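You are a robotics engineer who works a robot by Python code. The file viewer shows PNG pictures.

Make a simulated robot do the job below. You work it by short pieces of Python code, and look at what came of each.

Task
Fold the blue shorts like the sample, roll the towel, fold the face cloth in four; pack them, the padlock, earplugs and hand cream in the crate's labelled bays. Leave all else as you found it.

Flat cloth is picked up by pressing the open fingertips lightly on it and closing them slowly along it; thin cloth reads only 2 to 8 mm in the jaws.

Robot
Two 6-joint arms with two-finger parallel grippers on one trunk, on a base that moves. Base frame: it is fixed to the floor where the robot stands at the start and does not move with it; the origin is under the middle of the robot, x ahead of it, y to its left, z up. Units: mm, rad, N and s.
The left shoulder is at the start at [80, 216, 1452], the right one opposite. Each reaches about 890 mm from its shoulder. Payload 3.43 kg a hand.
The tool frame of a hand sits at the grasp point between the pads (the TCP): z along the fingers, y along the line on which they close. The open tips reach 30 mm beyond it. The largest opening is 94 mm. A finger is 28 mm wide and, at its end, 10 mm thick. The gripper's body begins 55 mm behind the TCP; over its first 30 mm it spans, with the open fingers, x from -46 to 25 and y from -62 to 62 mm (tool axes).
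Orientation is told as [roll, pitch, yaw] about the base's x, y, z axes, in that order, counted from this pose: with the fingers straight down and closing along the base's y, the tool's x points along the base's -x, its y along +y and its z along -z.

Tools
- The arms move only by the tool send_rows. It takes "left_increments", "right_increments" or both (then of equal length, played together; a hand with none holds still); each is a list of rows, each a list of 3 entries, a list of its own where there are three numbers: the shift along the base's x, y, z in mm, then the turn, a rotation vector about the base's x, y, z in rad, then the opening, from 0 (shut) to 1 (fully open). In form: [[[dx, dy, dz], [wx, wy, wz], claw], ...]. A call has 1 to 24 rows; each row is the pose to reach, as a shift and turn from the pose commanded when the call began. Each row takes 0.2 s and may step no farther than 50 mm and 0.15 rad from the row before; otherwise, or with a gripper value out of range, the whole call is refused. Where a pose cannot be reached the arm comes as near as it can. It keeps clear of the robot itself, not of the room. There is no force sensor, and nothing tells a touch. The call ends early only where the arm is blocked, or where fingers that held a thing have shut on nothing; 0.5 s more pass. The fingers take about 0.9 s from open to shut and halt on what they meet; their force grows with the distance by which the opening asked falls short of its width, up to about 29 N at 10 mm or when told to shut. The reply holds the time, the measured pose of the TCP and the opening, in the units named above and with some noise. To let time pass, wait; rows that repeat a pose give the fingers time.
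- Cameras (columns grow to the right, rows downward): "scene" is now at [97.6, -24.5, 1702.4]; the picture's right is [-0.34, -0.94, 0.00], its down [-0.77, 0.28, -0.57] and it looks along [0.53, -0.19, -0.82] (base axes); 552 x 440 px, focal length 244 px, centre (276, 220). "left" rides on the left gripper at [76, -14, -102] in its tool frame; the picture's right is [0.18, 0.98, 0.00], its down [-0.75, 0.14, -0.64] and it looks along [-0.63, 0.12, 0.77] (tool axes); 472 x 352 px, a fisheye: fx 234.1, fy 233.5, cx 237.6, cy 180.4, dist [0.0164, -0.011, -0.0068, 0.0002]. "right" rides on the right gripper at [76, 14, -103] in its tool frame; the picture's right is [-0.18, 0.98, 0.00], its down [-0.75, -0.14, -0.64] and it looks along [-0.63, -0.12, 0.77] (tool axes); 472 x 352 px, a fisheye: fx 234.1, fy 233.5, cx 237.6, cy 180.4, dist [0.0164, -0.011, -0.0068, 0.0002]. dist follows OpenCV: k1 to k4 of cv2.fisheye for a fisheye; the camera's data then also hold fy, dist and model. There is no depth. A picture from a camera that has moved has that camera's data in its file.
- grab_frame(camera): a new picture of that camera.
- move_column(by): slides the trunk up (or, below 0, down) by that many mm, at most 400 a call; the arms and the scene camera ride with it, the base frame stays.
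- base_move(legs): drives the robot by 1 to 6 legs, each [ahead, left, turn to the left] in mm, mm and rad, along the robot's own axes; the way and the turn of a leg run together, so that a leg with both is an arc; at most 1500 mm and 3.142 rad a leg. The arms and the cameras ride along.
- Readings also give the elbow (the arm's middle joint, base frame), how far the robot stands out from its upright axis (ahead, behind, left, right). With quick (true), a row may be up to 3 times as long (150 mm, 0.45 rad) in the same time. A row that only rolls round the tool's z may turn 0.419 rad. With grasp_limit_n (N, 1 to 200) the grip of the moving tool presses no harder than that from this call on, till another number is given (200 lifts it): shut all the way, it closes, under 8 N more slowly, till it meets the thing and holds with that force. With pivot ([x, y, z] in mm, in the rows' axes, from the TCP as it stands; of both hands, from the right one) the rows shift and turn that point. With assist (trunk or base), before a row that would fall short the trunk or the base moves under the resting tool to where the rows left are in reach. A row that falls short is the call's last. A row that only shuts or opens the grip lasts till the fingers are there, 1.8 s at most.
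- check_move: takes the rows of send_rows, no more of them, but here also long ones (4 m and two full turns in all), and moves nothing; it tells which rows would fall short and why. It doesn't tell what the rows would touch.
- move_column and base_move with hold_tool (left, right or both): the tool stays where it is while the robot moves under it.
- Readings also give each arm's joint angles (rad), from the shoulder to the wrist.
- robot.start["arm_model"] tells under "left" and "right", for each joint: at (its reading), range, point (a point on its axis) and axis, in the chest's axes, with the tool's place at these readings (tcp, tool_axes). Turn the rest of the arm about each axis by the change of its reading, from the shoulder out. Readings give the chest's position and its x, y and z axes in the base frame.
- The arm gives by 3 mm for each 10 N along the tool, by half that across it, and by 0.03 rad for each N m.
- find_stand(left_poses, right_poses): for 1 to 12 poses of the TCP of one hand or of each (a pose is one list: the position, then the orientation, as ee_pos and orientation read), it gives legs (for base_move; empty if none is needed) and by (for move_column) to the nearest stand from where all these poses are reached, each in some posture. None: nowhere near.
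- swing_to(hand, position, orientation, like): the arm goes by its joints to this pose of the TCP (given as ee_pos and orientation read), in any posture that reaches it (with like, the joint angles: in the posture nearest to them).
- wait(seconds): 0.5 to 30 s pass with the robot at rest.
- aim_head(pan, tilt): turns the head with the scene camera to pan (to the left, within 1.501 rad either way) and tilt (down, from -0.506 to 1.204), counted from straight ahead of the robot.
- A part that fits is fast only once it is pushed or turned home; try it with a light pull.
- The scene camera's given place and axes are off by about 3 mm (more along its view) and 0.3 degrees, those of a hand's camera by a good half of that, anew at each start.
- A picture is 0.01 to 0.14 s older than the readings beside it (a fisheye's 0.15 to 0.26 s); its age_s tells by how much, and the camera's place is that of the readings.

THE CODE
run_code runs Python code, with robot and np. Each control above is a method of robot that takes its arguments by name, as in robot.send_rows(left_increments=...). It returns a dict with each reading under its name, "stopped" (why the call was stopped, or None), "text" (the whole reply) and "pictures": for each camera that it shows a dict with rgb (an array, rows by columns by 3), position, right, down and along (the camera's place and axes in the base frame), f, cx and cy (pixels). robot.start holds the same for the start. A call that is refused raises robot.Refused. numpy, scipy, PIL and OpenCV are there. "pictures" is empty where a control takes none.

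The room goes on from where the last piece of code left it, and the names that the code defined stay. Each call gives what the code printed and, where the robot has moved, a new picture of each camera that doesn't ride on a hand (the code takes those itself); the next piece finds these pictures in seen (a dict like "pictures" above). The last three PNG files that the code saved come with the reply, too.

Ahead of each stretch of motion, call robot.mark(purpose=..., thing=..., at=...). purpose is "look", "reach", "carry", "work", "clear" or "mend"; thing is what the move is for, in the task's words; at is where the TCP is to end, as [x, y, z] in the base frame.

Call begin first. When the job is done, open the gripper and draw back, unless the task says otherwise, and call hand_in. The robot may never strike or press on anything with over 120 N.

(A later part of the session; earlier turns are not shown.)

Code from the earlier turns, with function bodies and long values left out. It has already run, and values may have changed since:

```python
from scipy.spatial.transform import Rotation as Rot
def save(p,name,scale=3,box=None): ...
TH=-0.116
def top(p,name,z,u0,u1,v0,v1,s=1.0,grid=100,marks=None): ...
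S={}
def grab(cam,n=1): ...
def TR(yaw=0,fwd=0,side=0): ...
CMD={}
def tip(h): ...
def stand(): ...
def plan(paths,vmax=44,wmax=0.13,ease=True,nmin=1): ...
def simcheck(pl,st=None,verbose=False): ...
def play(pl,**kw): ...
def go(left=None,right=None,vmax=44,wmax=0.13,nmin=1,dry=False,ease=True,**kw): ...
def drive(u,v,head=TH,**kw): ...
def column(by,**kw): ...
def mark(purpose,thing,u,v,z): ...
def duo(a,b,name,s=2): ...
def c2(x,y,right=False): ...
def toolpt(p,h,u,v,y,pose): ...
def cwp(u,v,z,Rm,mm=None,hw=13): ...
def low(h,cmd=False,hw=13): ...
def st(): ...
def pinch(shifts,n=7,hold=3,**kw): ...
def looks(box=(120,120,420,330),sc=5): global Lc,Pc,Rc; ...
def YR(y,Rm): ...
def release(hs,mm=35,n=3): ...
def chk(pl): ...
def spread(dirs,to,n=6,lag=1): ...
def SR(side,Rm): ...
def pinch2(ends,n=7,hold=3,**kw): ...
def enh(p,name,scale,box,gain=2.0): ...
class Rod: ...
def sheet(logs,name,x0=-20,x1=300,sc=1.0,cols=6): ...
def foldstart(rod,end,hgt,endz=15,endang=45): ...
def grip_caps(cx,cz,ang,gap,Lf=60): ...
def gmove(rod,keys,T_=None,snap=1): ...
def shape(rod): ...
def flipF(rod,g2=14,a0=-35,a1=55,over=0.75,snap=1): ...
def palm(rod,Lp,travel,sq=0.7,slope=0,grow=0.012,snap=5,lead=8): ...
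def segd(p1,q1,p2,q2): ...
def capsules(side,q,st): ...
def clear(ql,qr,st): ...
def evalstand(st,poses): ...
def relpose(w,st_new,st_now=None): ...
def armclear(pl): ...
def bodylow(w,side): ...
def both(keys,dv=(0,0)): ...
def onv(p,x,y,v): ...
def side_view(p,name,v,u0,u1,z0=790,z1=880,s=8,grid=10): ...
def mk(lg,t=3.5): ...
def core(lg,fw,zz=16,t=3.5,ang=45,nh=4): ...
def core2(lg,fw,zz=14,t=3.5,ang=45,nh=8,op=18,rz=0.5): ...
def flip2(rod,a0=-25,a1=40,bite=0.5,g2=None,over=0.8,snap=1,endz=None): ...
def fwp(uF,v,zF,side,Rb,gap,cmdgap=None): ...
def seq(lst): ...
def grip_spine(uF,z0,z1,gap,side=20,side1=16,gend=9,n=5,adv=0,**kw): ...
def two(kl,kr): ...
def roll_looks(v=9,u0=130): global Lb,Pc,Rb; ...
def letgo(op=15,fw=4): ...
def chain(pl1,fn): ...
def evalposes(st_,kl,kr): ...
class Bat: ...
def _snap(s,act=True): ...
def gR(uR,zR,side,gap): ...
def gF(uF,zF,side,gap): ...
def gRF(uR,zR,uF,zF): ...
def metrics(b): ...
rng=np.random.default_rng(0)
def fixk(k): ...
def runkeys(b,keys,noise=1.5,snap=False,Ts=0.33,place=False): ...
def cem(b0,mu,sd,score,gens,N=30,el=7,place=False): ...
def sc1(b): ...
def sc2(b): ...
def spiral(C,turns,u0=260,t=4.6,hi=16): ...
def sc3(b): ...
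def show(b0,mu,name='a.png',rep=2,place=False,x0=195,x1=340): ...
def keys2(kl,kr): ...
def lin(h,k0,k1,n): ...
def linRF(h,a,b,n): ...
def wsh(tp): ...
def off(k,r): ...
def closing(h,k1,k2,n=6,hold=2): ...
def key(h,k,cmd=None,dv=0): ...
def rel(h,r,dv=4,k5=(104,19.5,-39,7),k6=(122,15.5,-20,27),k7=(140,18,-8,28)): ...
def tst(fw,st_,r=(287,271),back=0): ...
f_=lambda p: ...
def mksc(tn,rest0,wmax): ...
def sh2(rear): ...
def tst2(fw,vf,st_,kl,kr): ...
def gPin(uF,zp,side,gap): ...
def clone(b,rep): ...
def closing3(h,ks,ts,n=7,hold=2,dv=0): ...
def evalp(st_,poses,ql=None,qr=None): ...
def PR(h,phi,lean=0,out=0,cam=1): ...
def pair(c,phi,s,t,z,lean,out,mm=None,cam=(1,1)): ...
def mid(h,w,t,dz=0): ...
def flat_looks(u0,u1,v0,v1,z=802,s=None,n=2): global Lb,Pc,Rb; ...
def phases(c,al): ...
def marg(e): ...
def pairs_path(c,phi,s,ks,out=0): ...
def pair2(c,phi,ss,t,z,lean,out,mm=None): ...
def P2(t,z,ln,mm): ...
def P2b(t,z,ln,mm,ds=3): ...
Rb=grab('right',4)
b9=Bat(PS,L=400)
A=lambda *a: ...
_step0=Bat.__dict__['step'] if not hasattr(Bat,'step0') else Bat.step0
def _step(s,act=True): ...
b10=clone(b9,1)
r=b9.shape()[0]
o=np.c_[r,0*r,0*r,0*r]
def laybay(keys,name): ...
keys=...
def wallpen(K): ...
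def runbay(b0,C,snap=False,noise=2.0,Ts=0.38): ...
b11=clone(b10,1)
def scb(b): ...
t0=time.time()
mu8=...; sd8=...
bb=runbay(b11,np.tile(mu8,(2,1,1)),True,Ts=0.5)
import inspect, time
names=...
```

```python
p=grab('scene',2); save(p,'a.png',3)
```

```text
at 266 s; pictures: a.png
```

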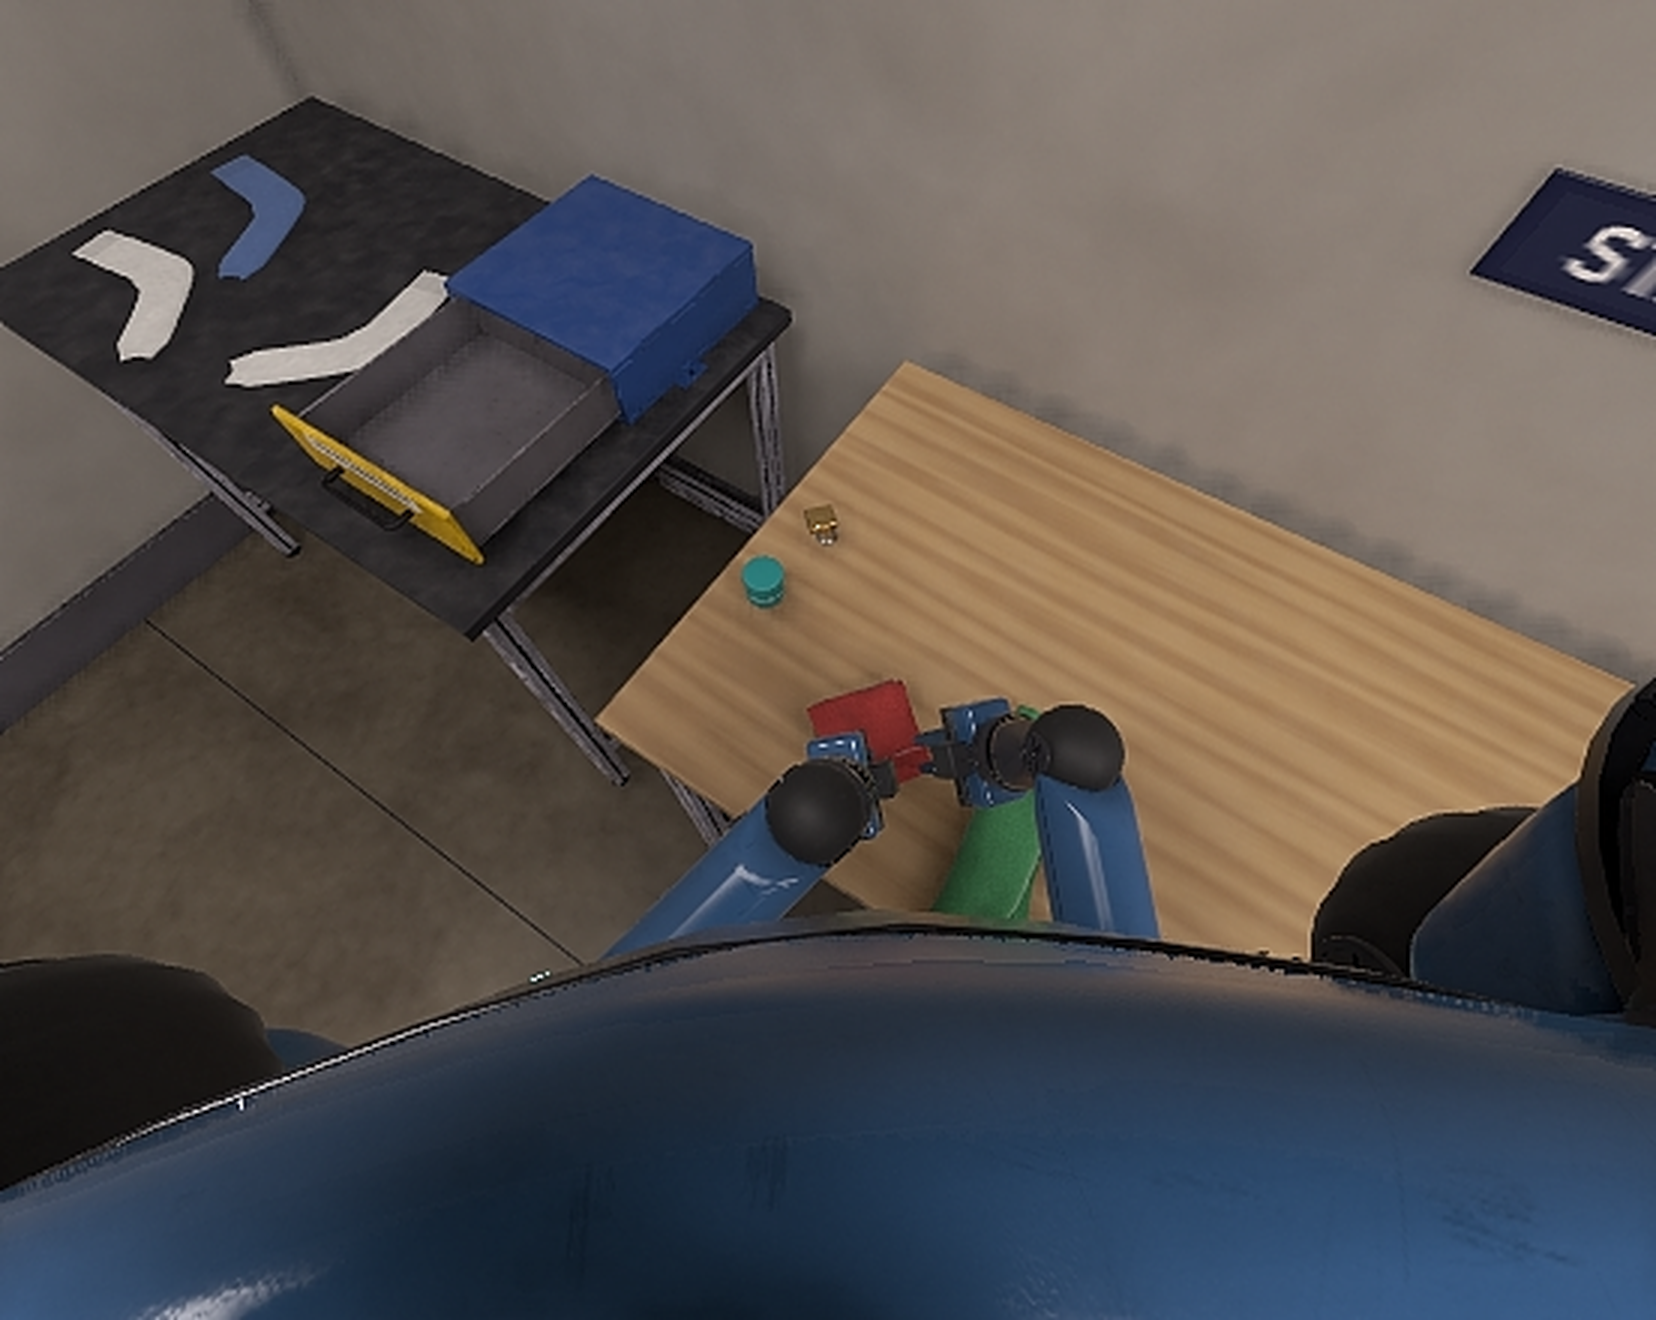

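```python
flat_looks(160,600,-20,320,z=806)
```

```text
at 266 s; pictures: b.png, a.png
```

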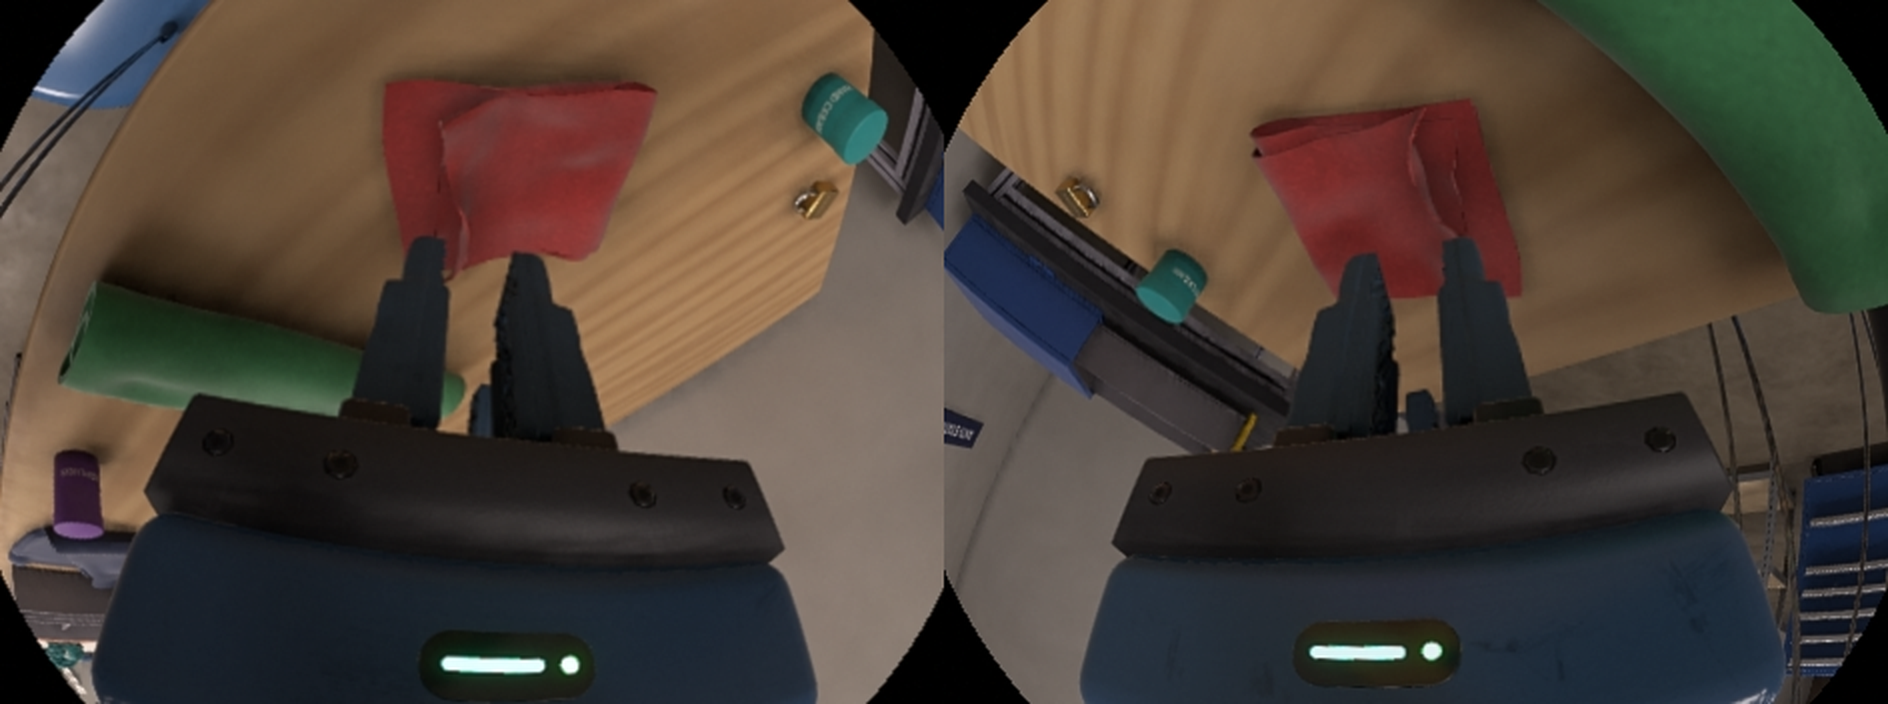

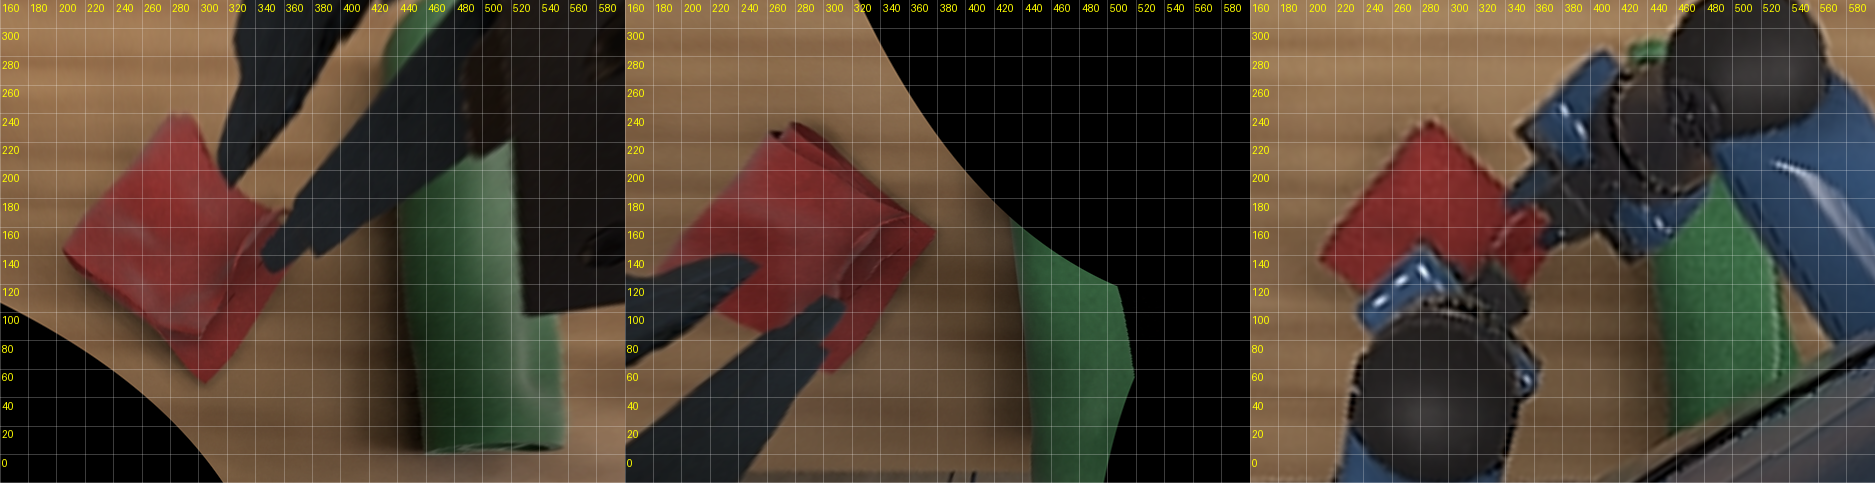

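```python
RN=TR(0,20);RF=TR(0,12);VN=62;VF=232
kA=gRF(-7,26,41,41);kB=gRF(-5,1.2,42,20);kC=gRF(9,2,41,15.5);kD=np.array([37,14.5,4,9.])
print(kA,kB,kC)
rN,rF=442,430
ks=[kA+[0,40,0,0],kA,kB,kC,kD,np.array([40,200,6,9.])]
poses=[(key('left',off(k,rN)),key('right',off(k,rF))) for k in ks]
print('now',evalp(stand(),poses,S['left_joint angles'],S['right_joint angles']))
for st_ in [(480,-226,0.683,1400),(520,-240,0.5,1400),(500,-260,0.3,1400),(470,-280,0.0,1400),(540,-240,0.683,1400),(600,-240,0.683,1400),(560,-260,0.4,1400),(600,-260,0.5,1400),(470,-300,0.0,1400),(470,-340,0.0,1400),(540,-300,0.3,1400)]:
    print(st_,evalp(st_,poses))
```

```text
[17.         33.5        17.35402464 50.28916384] [18.5        10.6        21.80140949 50.62054919] [25.          8.75       22.87366519 34.73110997]
now None
(480, -226, 0.683, 1400) None
(520, -240, 0.5, 1400) None
(500, -260, 0.3, 1400) None
(470, -280, 0.0, 1400) None
(540, -240, 0.683, 1400) None
(600, -240, 0.683, 1400) None
(560, -260, 0.4, 1400) None
(600, -260, 0.5, 1400) None
(470, -300, 0.0, 1400) (-50, 0.01, 0.88, -0.77, -0.51, 2.21)
(470, -340, 0.0, 1400) (-45, 0.05, 0.57, -0.69, -0.48, 2.29)
(540, -300, 0.3, 1400) None
at 266 s; pictures: none, as the robot has not moved
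```

```python
t0=time.time()
res=[]
for zc in (1300,1400):
  for hd in (0.0,0.3,0.6,0.9):
    for u_ in (380,480,580,680):
      for v_ in (-230,-300):
        r=evalp((u_,v_,hd,zc),poses[:5:2])
        if r: res.append((r,(u_,v_,hd,zc)))
res.sort(key=lambda x:-x[0][0])
for r in res[:30]: print(r)
print(time.time()-t0)
```

```text
((42, 0.13, 1.0, -0.62, -0.39, 1.96), (680, -230, 0.6, 1400))
((41, 0.24, 0.73, -0.62, -0.27, 2.03), (680, -300, 0.6, 1400))
((40, 0.28, 0.22, -0.36, -0.66, 1.86), (680, -230, 0.3, 1400))
((37, 0.05, 1.35, -0.84, -0.07, 2.01), (680, -230, 0.9, 1400))
((35, 0.29, 0.64, -0.6, -0.78, 2.08), (580, -230, 0.0, 1400))
((29, 0.15, 1.11, -0.79, -0.53, 2.1), (580, -230, 0.3, 1400))
((28, 0.0, 0.96, -0.36, -0.66, 2.06), (680, -230, 0.3, 1300))
((28, 0.14, 0.59, -0.35, -0.56, 2.08), (680, -300, 0.3, 1300))
((27, 0.26, 0.82, -0.68, -0.42, 2.16), (580, -300, 0.3, 1400))
((26, 0.13, 1.18, -0.85, 0.07, 2.11), (680, -300, 0.9, 1400))
((21, 0.07, 1.42, -0.96, -0.23, 2.12), (580, -230, 0.6, 1400))
((13, 0.05, 1.65, -1.13, 0.13, 2.16), (580, -230, 0.9, 1400))
((12, 0.16, 1.23, -0.9, -0.1, 2.21), (580, -300, 0.6, 1400))
((8, 0.32, 0.84, -0.75, -0.53, 2.23), (480, -300, 0.0, 1400))
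((7, 0.21, 1.17, -0.94, -0.62, 2.04), (480, -230, 0.0, 1400))
((6, 0.16, 0.75, -0.43, -0.69, 2.25), (580, -300, 0.0, 1300))
((0, 0.13, 1.45, -1.09, -0.34, 2.19), (480, -230, 0.3, 1400))
((-1, 0.21, 1.24, -0.95, -0.24, 2.33), (480, -300, 0.3, 1400))
((-2, 0.12, 1.44, -1.09, 0.27, 2.28), (580, -300, 0.9, 1400))
((-5, 0.1, 1.68, -1.24, 0.0, 2.29), (480, -230, 0.6, 1400))
((-12, -0.0, 1.21, -0.68, -0.42, 2.3), (580, -300, 0.3, 1300))
((-13, 0.13, 1.59, -1.38, 0.45, 2.35), (480, -230, 0.9, 1400))
((-14, 0.16, 1.52, -1.13, 0.12, 2.4), (480, -300, 0.6, 1400))
((-20, 0.21, 1.44, -1.12, -0.4, 1.87), (380, -230, 0.0, 1400))
((-25, 0.17, 1.62, -1.28, -0.07, 2.01), (380, -230, 0.3, 1400))
((-30, 0.3, 1.18, -0.95, -0.33, 2.03), (380, -300, 0.0, 1400))
((-30, 0.18, 1.35, -1.31, 0.55, 2.48), (480, -300, 0.9, 1400))
((-35, 0.06, 1.23, -0.75, -0.53, 2.29), (480, -300, 0.0, 1300))
((-37, 0.23, 1.47, -1.14, -0.0, 2.14), (380, -300, 0.3, 1400))
((-46, 0.2, 1.49, -1.43, 0.35, 2.14), (380, -230, 0.6, 1400))
3.512639284133911
at 266 s; pictures: none, as the robot has not moved
```

```python
def baykeys(ks,dv=38,x0=1486,z0=3):
    return [(key('left',np.array(k,float)+[x0,z0,0,0],None,dv),key('right',np.array(k,float)+[x0,z0,0,0],None,dv)) for k in ks]
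bp=baykeys([(80,210,6,5),(76,93,6,5),(20,49.5,-12,5),(46,40,-32,5),(61,35,-27.5,5),(71,68,-16,28)])
res=[]
for zc in (1340,1400,1450):
  for hd in (-0.1,0.0,0.15,0.3):
    for u_ in (1560,1620,1680):
      for v_ in (-270,-320):
        r=evalp((u_,v_,hd,zc),bp)
        if r: res.append((r,(u_,v_,hd,zc)))
res.sort(key=lambda x:-x[0][0])
for r in res[:30]: print(r)
print(robot.start['text'][:1500])
```

```text
((18, 0.22, 0.52, -0.63, -0.61, 2.29), (1680, -270, -0.1, 1450))
((12, 0.2, 0.77, -0.7, -0.52, 2.29), (1680, -270, 0.0, 1450))
((10, 0.2, 0.71, -0.72, -0.32, 2.33), (1680, -320, 0.15, 1450))
((5, 0.19, 0.34, -0.66, -0.46, 2.32), (1620, -320, -0.1, 1450))
((5, 0.13, 1.01, -0.81, -0.37, 2.29), (1680, -270, 0.15, 1450))
((3, 0.01, 0.68, -0.6, -0.47, 2.35), (1680, -320, 0.0, 1400))
((1, 0.19, 0.7, -0.74, -0.36, 2.34), (1620, -320, 0.0, 1450))
((0, 0.01, 0.85, -0.63, -0.61, 2.32), (1680, -270, -0.1, 1400))
((0, 0.15, 0.98, -0.83, -0.16, 2.34), (1680, -320, 0.3, 1450))
((-1, 0.07, 1.2, -0.91, -0.22, 2.28), (1680, -270, 0.3, 1450))
((-3, 0.19, 0.88, -0.77, -0.5, 2.23), (1620, -270, -0.1, 1450))
((-4, 0.0, 1.01, -0.7, -0.52, 2.3), (1680, -270, 0.0, 1400))
((-8, 0.03, 0.97, -0.72, -0.32, 2.35), (1680, -320, 0.15, 1400))
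((-8, 0.15, 1.02, -0.84, -0.4, 2.26), (1620, -270, 0.0, 1450))
((-9, 0.01, 1.2, -0.81, -0.37, 2.29), (1680, -270, 0.15, 1400))
((-11, 0.17, 0.97, -0.85, -0.21, 2.36), (1620, -320, 0.15, 1450))
((-12, 0.0, 0.78, -0.66, -0.46, 2.41), (1620, -320, -0.1, 1400))
((-15, 0.09, 1.21, -0.94, -0.25, 2.29), (1620, -270, 0.15, 1450))
((-16, 0.03, 1.18, -0.83, -0.16, 2.34), (1680, -320, 0.3, 1400))
((-17, 0.18, 0.75, -0.77, -0.35, 2.22), (1560, -320, -0.1, 1450))
((-19, 0.19, 0.93, -0.85, -0.25, 2.23), (1560, -320, 0.0, 1450))
((-20, 0.01, 0.96, -0.74, -0.36, 2.42), (1620, -320, 0.0, 1400))
((-20, 0.04, 1.36, -1.03, -0.08, 2.33), (1620, -270, 0.3, 1450))
((-20, 0.11, 1.17, -0.96, -0.04, 2.38), (1620, -320, 0.3, 1450))
((-21, -0.0, 1.09, -0.77, -0.5, 2.32), (1620, -270, -0.1, 1400))
((-22, 0.15, 1.07, -0.88, -0.38, 2.13), (1560, -270, -0.1, 1450))
((-25, -0.0, 1.21, -0.84, -0.4, 2.34), (1620, -270, 0.0, 1400))
((-28, 0.12, 1.19, -0.94, -0.28, 2.16), (1560, -270, 0.0, 1450))
((-29, 0.04, 1.17, -0.85, -0.21, 2.44), (1620, -320, 0.15, 1400))
((-29, 0.14, 1.14, -0.95, -0.08, 2.25), (1560, -320, 0.15, 1450))
time: 0.0
left_ee_pos: [458.5, -46.3, 1011.2]
left_orientation: [0.0, 0.0, 0.0]
left_width: 94.1
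left_joint angles: [-0.606, 0.337, 0.0, 1.651, 0.0, -1.988, 0.606]
left_elbow: [207.0, 128.0, 1122.0]
right_ee_pos: [299.3, -395.0, 934.4]
right_orientation: [0.005, 0.0, -0.004]
right_width: 94.1
right_joint angles: [0.688, -0.188, 0.0, 2.037, 0.003, -1.852, -0.684]
right_elbow: [56.0, -196.0, 1089.0]
trunk travel left (down, up): [-783.0, 57.0]
robot x, y, heading: [0.4, -1.8, 0.001]
stands out: [510.0, 330.0, 310.0, 460.0]
chest position: [0.2, -0.1, 1451.3]
chest axes: [[1.0, 0.0, -0.0002], [0.0, 1.0, 0.0001], [0.0002, -0.0001, 1.0]]
head pan, tilt: [-0.349, 0.969]
at 266 s; pictures: none, as the robot has not moved
```

```python
def kk(k,v,fwd,cmd=None,yaw=0):
    u,z,sd_,g=[float(a) for a in k[:4]]
    return cwp(u,v,800+z,SR(sd_,TR(yaw,fwd)),g if cmd is None else cmd)
BK=np.array([(80,190,6,5),(76,93,6,5),(20,49.5,-12,5),(46,40,-32,5),(61,35,-27.5,5),(71,68,-16,28)])+[1486,3,0,0]
def pp(ks,vn,vf,fn,ff,mirror=False,dn=0,df=0):
    o=[(kk(np.array(k)+[dn,0,0,0],vn,fn),kk(np.array(k)+[df,0,0,0],vf,ff)) for k in ks]
    return [(b,a) for a,b in o] if mirror else o
res=[]
for fn,ff in ((20,12),(24,10),(24,5)):
  for st_ in [(1680,-270,0,1450),(1700,-280,0.05,1450),(1660,-265,0,1450),(1720,-290,0.1,1450)]:
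    print('L near',fn,ff,st_,evalp(st_,pp(BK,92,277,fn,ff)))
for fn,ff in ((20,12),(24,10)):
  for st_ in [(1380,-230,-0.4,1450),(1420,-230,-0.3,1450),(1350,-230,-0.6,1450),(1400,-230,-0.5,1450),(1400,-230,-0.5,1400),(1450,-230,-0.2,1450)]:
    print('R near',fn,ff,st_,evalp(st_,pp(BK,92,277,fn,ff,True)))
PK=ks
for fn,ff in ((20,12),(24,10)):
  for st_ in [(640,-230,0.4,1450),(600,-230,0.3,1450),(660,-230,0.6,1450),(660,-230,0.6,1400),(600,-230,0.1,1450)]:
    print('pick L near',fn,ff,st_,evalp(st_,pp(PK,55,240,fn,ff,False,442,430)))
  for st_ in [(300,-230,-0.4,1450),(260,-230,-0.5,1450),(330,-230,-0.3,1450)]:
    print('pick R near',fn,ff,st_,evalp(st_,pp(PK,55,240,fn,ff,True,442,430)))
```

```text
L near 20 12 (1680, -270, 0, 1450) (24, 0.28, 0.72, -0.72, -0.51, 2.3)
L near 20 12 (1700, -280, 0.05, 1450) (30, 0.27, 0.61, -0.68, -0.49, 2.27)
L near 20 12 (1660, -265, 0, 1450) (16, 0.24, 0.86, -0.78, -0.48, 2.3)
L near 20 12 (1720, -290, 0.1, 1450) (36, 0.26, 0.47, -0.64, -0.46, 2.24)
L near 24 10 (1680, -270, 0, 1450) (29, 0.26, 0.66, -0.75, -0.5, 2.31)
L near 24 10 (1700, -280, 0.05, 1450) (37, 0.28, 0.54, -0.7, -0.48, 2.28)
L near 24 10 (1660, -265, 0, 1450) (20, 0.23, 0.81, -0.81, -0.47, 2.27)
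L near 24 10 (1720, -290, 0.1, 1450) (44, 0.31, 0.32, -0.66, -0.45, 2.25)
L near 24 5 (1680, -270, 0, 1450) (38, 0.23, 0.43, -0.75, -0.48, 2.32)
L near 24 5 (1700, -280, 0.05, 1450) None
L near 24 5 (1660, -265, 0, 1450) (28, 0.19, 0.67, -0.81, -0.45, 2.27)
L near 24 5 (1720, -290, 0.1, 1450) None
R near 20 12 (1380, -230, -0.4, 1450) (43, 0.21, 0.44, -0.56, -0.24, 1.99)
R near 20 12 (1420, -230, -0.3, 1450) (33, 0.19, 0.59, -0.6, -0.29, 2.07)
R near 20 12 (1350, -230, -0.6, 1450) (46, 0.17, 0.71, -0.4, -0.35, 2.0)
R near 20 12 (1400, -230, -0.5, 1450) (35, 0.17, 0.86, -0.44, -0.42, 2.08)
R near 20 12 (1400, -230, -0.5, 1400) (26, 0.02, 1.1, -0.44, -0.42, 2.16)
R near 20 12 (1450, -230, -0.2, 1450) (26, 0.16, 0.6, -0.65, -0.32, 2.11)
R near 24 10 (1380, -230, -0.4, 1450) (51, 0.19, 0.29, -0.54, -0.24, 1.97)
R near 24 10 (1420, -230, -0.3, 1450) (39, 0.18, 0.52, -0.59, -0.3, 2.06)
R near 24 10 (1350, -230, -0.6, 1450) (54, 0.15, 0.67, -0.38, -0.35, 2.01)
R near 24 10 (1400, -230, -0.5, 1450) (41, 0.14, 0.83, -0.43, -0.42, 2.08)
R near 24 10 (1400, -230, -0.5, 1400) (32, -0.0, 1.07, -0.43, -0.42, 2.17)
R near 24 10 (1450, -230, -0.2, 1450) (30, 0.19, 0.53, -0.64, -0.34, 2.1)
pick L near 20 12 (640, -230, 0.4, 1450) (25, 0.03, 0.55, -0.63, -0.51, 1.92)
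pick L near 20 12 (600, -230, 0.3, 1450) (14, 0.03, 0.68, -0.73, -0.55, 1.99)
pick L near 20 12 (660, -230, 0.6, 1450) None
pick L near 20 12 (660, -230, 0.6, 1400) None
pick L near 20 12 (600, -230, 0.1, 1450) None
pick R near 20 12 (300, -230, -0.4, 1450) (52, 0.14, 1.32, -0.46, -0.68, 2.12)
pick R near 20 12 (260, -230, -0.5, 1450) (52, 0.14, 1.28, -0.42, -0.6, 2.05)
pick R near 20 12 (330, -230, -0.3, 1450) (45, 0.15, 1.31, -0.5, -0.74, 2.18)
pick L near 24 10 (640, -230, 0.4, 1450) (32, 0.01, 0.49, -0.65, -0.5, 1.93)
pick L near 24 10 (600, -230, 0.3, 1450) (20, 0.01, 0.64, -0.76, -0.53, 2.0)
pick L near 24 10 (660, -230, 0.6, 1450) None
pick L near 24 10 (660, -230, 0.6, 1400) None
pick L near 24 10 (600, -230, 0.1, 1450) None
pick R near 24 10 (300, -230, -0.4, 1450) (60, 0.12, 1.3, -0.44, -0.7, 2.14)
pick R near 24 10 (260, -230, -0.5, 1450) (65, 0.12, 1.27, -0.4, -0.6, 2.07)
pick R near 24 10 (330, -230, -0.3, 1450) (52, 0.12, 1.3, -0.49, -0.77, 2.2)
at 266 s; pictures: none, as the robot has not moved
```

```python
SPK=[(875,70,20,45),(877,10,22,45),(893,12,10,8),(930,100,25,8),(985,200,30,8)]
SLY=[(1400,325,25,8),(1460,240,22,8),(1400,185,28,8),(1320,105,28,8),(1243,15,22,8)]
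for fn,ff in ((20,12),(15,8)):
  res=[]
  for zc in (1400,1450,1500):
    for hd in (-0.3,-0.5,-0.7):
      for u_ in (600,660,720,780):
        r=evalp((u_,-230,hd,zc),pp(SPK,95,280,fn,ff,True))
        if r: res.append((r,(u_,hd,zc)))
  res.sort(key=lambda x:-min(x[0][0]/200,x[0][1],x[0][2]/3)); print(fn,ff,'pick',res[:5])
  res=[]
  for zc in (1450,1500):
    for hd in (-0.3,-0.5,-0.7):
      for u_ in (1040,1100,1160,1220):
        r=evalp((u_,-230,hd,zc),pp(SLY,135,320,fn,ff,True))
        if r: res.append((r,(u_,hd,zc)))
  res.sort(key=lambda x:-min(x[0][0]/200,x[0][1],x[0][2]/3)); print(fn,ff,'lay',res[:5])
```

```text
20 12 pick [((54, 0.28, 1.1, -0.45, -0.35, 1.98), (600, -0.5, 1400)), ((54, 0.3, 1.33, -0.25, -0.53, 1.97), (600, -0.7, 1400)), ((54, 0.36, 0.87, -0.56, -0.37, 2.08), (660, -0.3, 1450)), ((54, 0.44, 0.87, -0.45, -0.35, 1.99), (600, -0.5, 1450)), ((54, 0.36, 1.14, -0.38, -0.55, 2.05), (660, -0.5, 1450))]
20 12 lay [((54, 0.18, 1.13, -0.26, -0.39, 2.0), (1040, -0.7, 1500)), ((54, 0.14, 0.94, -0.46, -0.18, 2.01), (1040, -0.5, 1500)), ((33, 0.13, 1.05, -0.19, -0.54, 2.06), (1100, -0.7, 1500)), ((54, 0.13, 0.37, -0.64, 0.06, 2.04), (1040, -0.3, 1500)), ((44, 0.09, 1.12, -0.39, -0.35, 2.06), (1100, -0.5, 1500))]
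15 8 pick [((48, 0.25, 0.8, -0.54, -0.37, 2.11), (660, -0.3, 1450)), ((48, 0.34, 0.81, -0.42, -0.36, 2.03), (600, -0.5, 1450)), ((48, 0.26, 1.09, -0.35, -0.56, 2.09), (660, -0.5, 1450)), ((48, 0.36, 1.09, -0.22, -0.55, 2.02), (600, -0.7, 1450)), ((48, 0.28, 1.3, -0.14, -0.72, 2.09), (660, -0.7, 1450))]
15 8 lay [((48, 0.11, 1.07, -0.23, -0.41, 2.04), (1040, -0.7, 1500)), ((48, 0.06, 0.87, -0.43, -0.21, 2.05), (1040, -0.5, 1500)), ((26, 0.05, 0.98, -0.16, -0.56, 2.09), (1100, -0.7, 1500)), ((37, 0.0, 1.07, -0.37, -0.37, 2.1), (1100, -0.5, 1500)), ((-1, 0.01, 0.82, -0.08, -0.71, 2.16), (1160, -0.7, 1500))]
at 266 s; pictures: none, as the robot has not moved
```

```python
mark('reach','blue shorts',885,190,840)
column(90)
drive(660,-238,TH-0.5)
print(tip('left'),tip('right'))
Pc=grab('scene',3); save(Pc,'a.png',3)
top(Pc,'b.png',810,780,1500,-40,460,2.2,50);
```

```text
col None [ 481.231 -224.612    0.683 1490.   ] [317.8  83.7 978.3] [365.  137.8 977.9] t 268.0
base None [ 657.16  -238.845   -0.519 1490.   ] t 271.6
[885.8  24.7 978.7] [953.2   0.4 978.3]
at 272 s; pictures: scene, a.png, b.png
```

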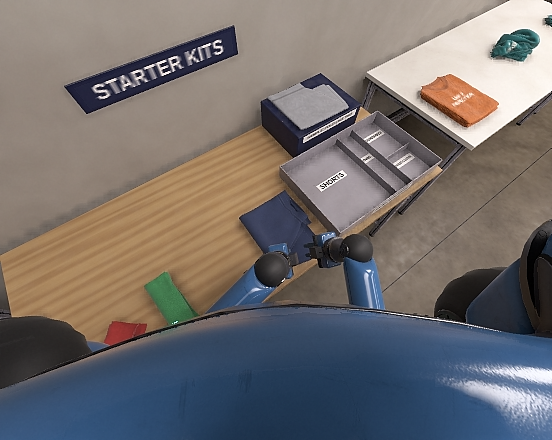

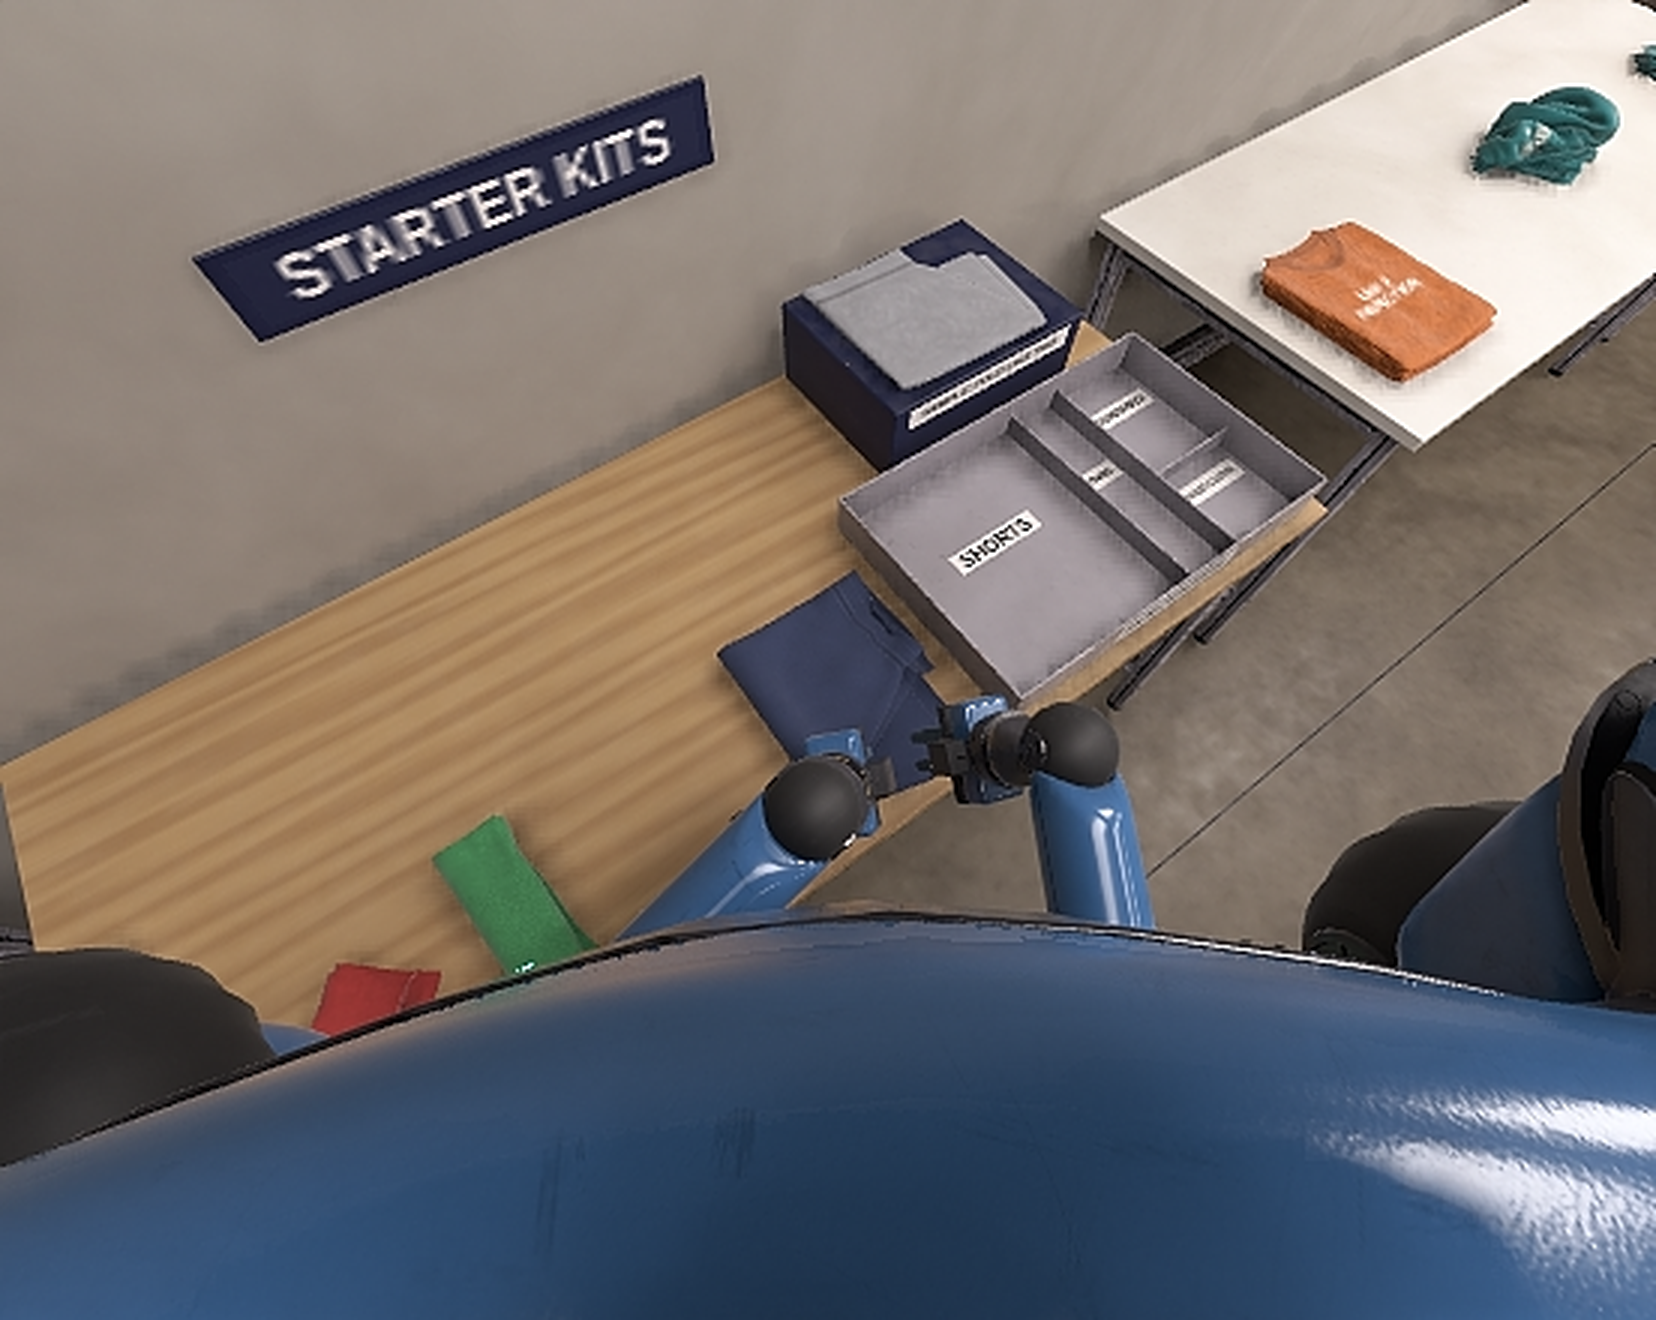

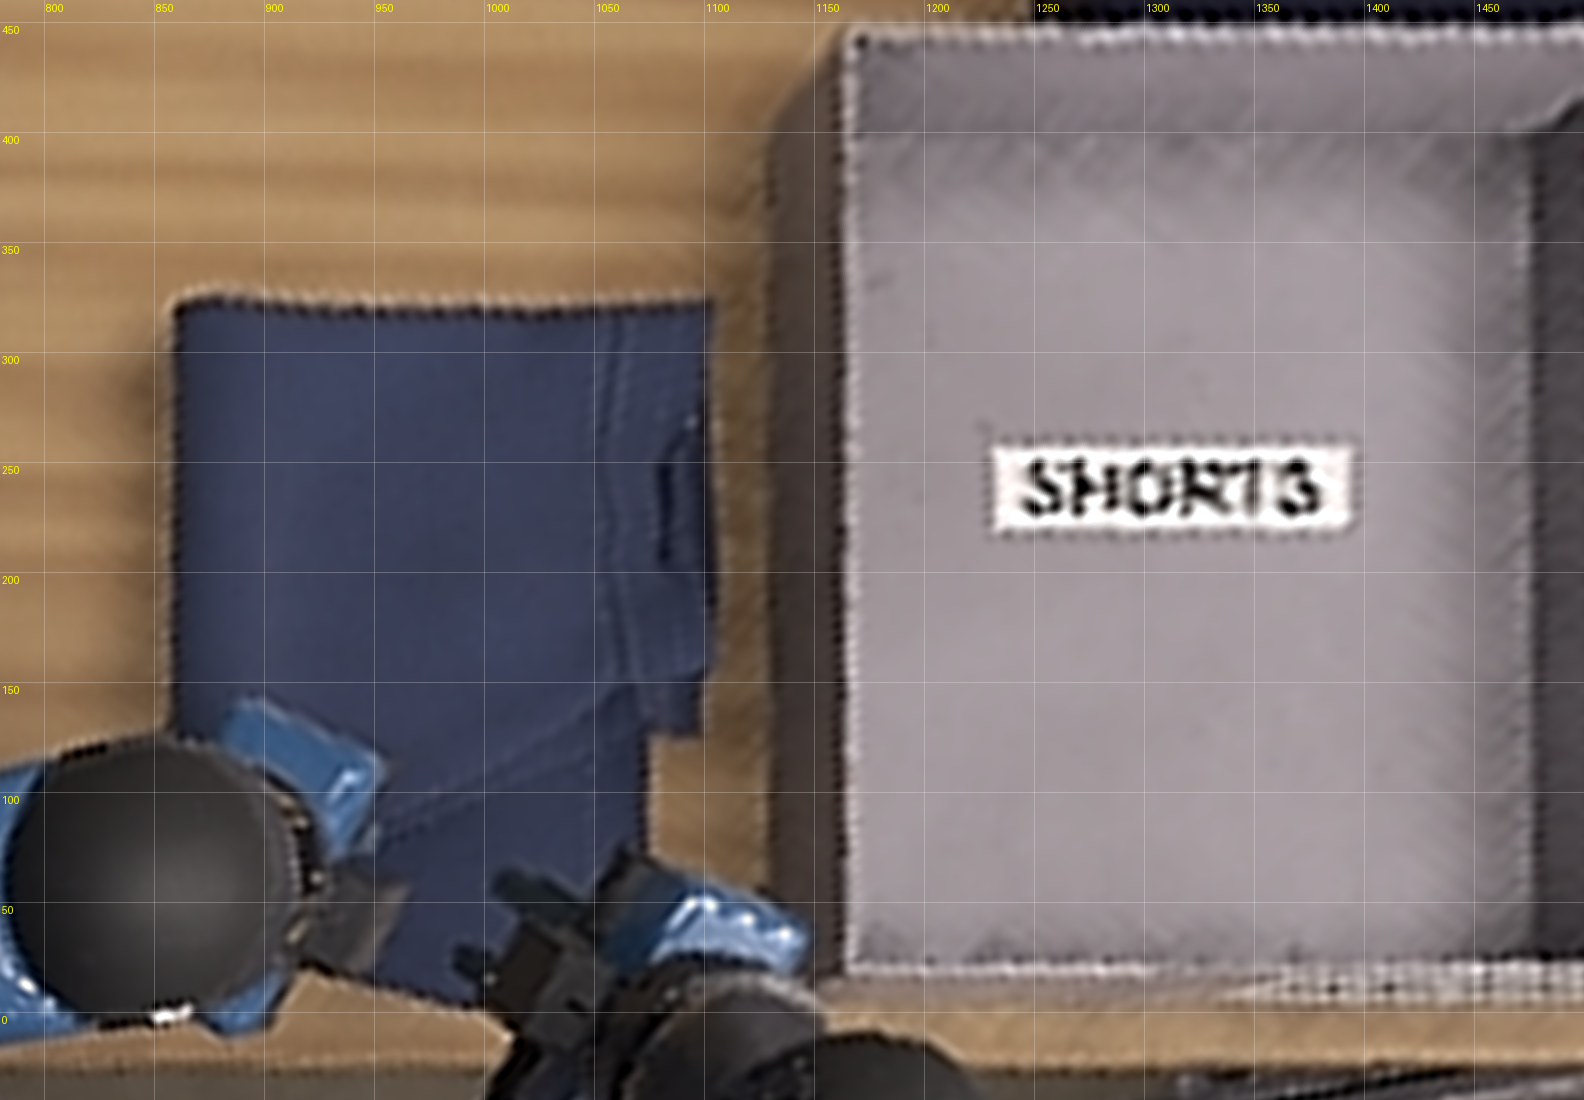

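```python
HV={'right':(95,18),'left':(275,10)}
def hk(h,k,cmd=None,dv=0): return kk(k,HV[h][0]+dv,HV[h][1],cmd)
pre=np.array([872,62,22,46.])
wl=hk('left',pre); wr=hk('right',pre)
for h,w in (('left',wl),('right',wr)): print(h,np.degrees(np.linalg.norm(Rot.from_matrix(w[1]@CMD[h][1].T).as_rotvec())))
pl=go(left=[mid('left',wl,0.6,25),wl],right=[mid('right',wr,0.4,25),wr],dry=True); armclear(pl); chk(pl)
```

```text
left 119.51323478221212
right 66.18772609521024
left rows 18 ik err [0, 0, 0, 0, 0, 0, 0, 0, 0, 0, 0, 0, 0, 0, 0, 0, 0, 0] min elbow z 1126 max dq 0.09 end q [-0.21  0.18  0.    1.32  0.18 -1.11  0.71]
right rows 18 ik err [0, 0, 0, 0, 0, 0, 0, 0, 0, 0, 0, 0, 0, 0, 0, 0, 0, 0] min elbow z 1126 max dq 0.18 end q [-0.82 -0.07  0.    1.59 -0.46 -1.33  0.31]
clear [26, 33, 42, 45, 45, 45, 47, 50, 55, 62, 70, 79, 72, 64, 56, 49, 47, 48]
every row is in reach
at 272 s; pictures: scene
```

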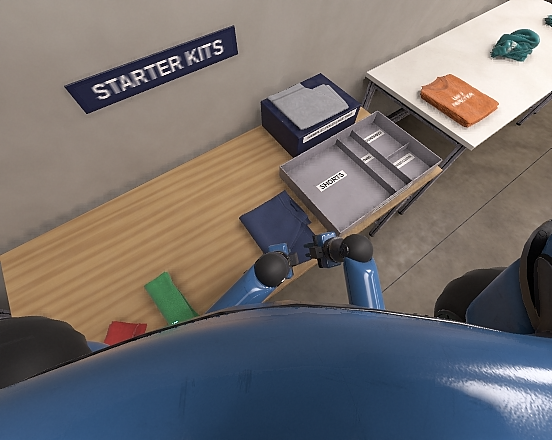

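```python
play(pl)
flat_looks(800,1140,-20,360,z=812)
side_view(Rb,'c.png',45,830,960,790,860,s=9);
```

```text
left tip [871.  287.3 864.4] cmd [871.2 287.8 864.1] w 46.5 t 275.7
right tip [870.6 106.4 866.7] cmd [870.5 107.4 865.7] w 46.5 t 275.7
at 276 s; pictures: scene, b.png, a.png, c.png
```

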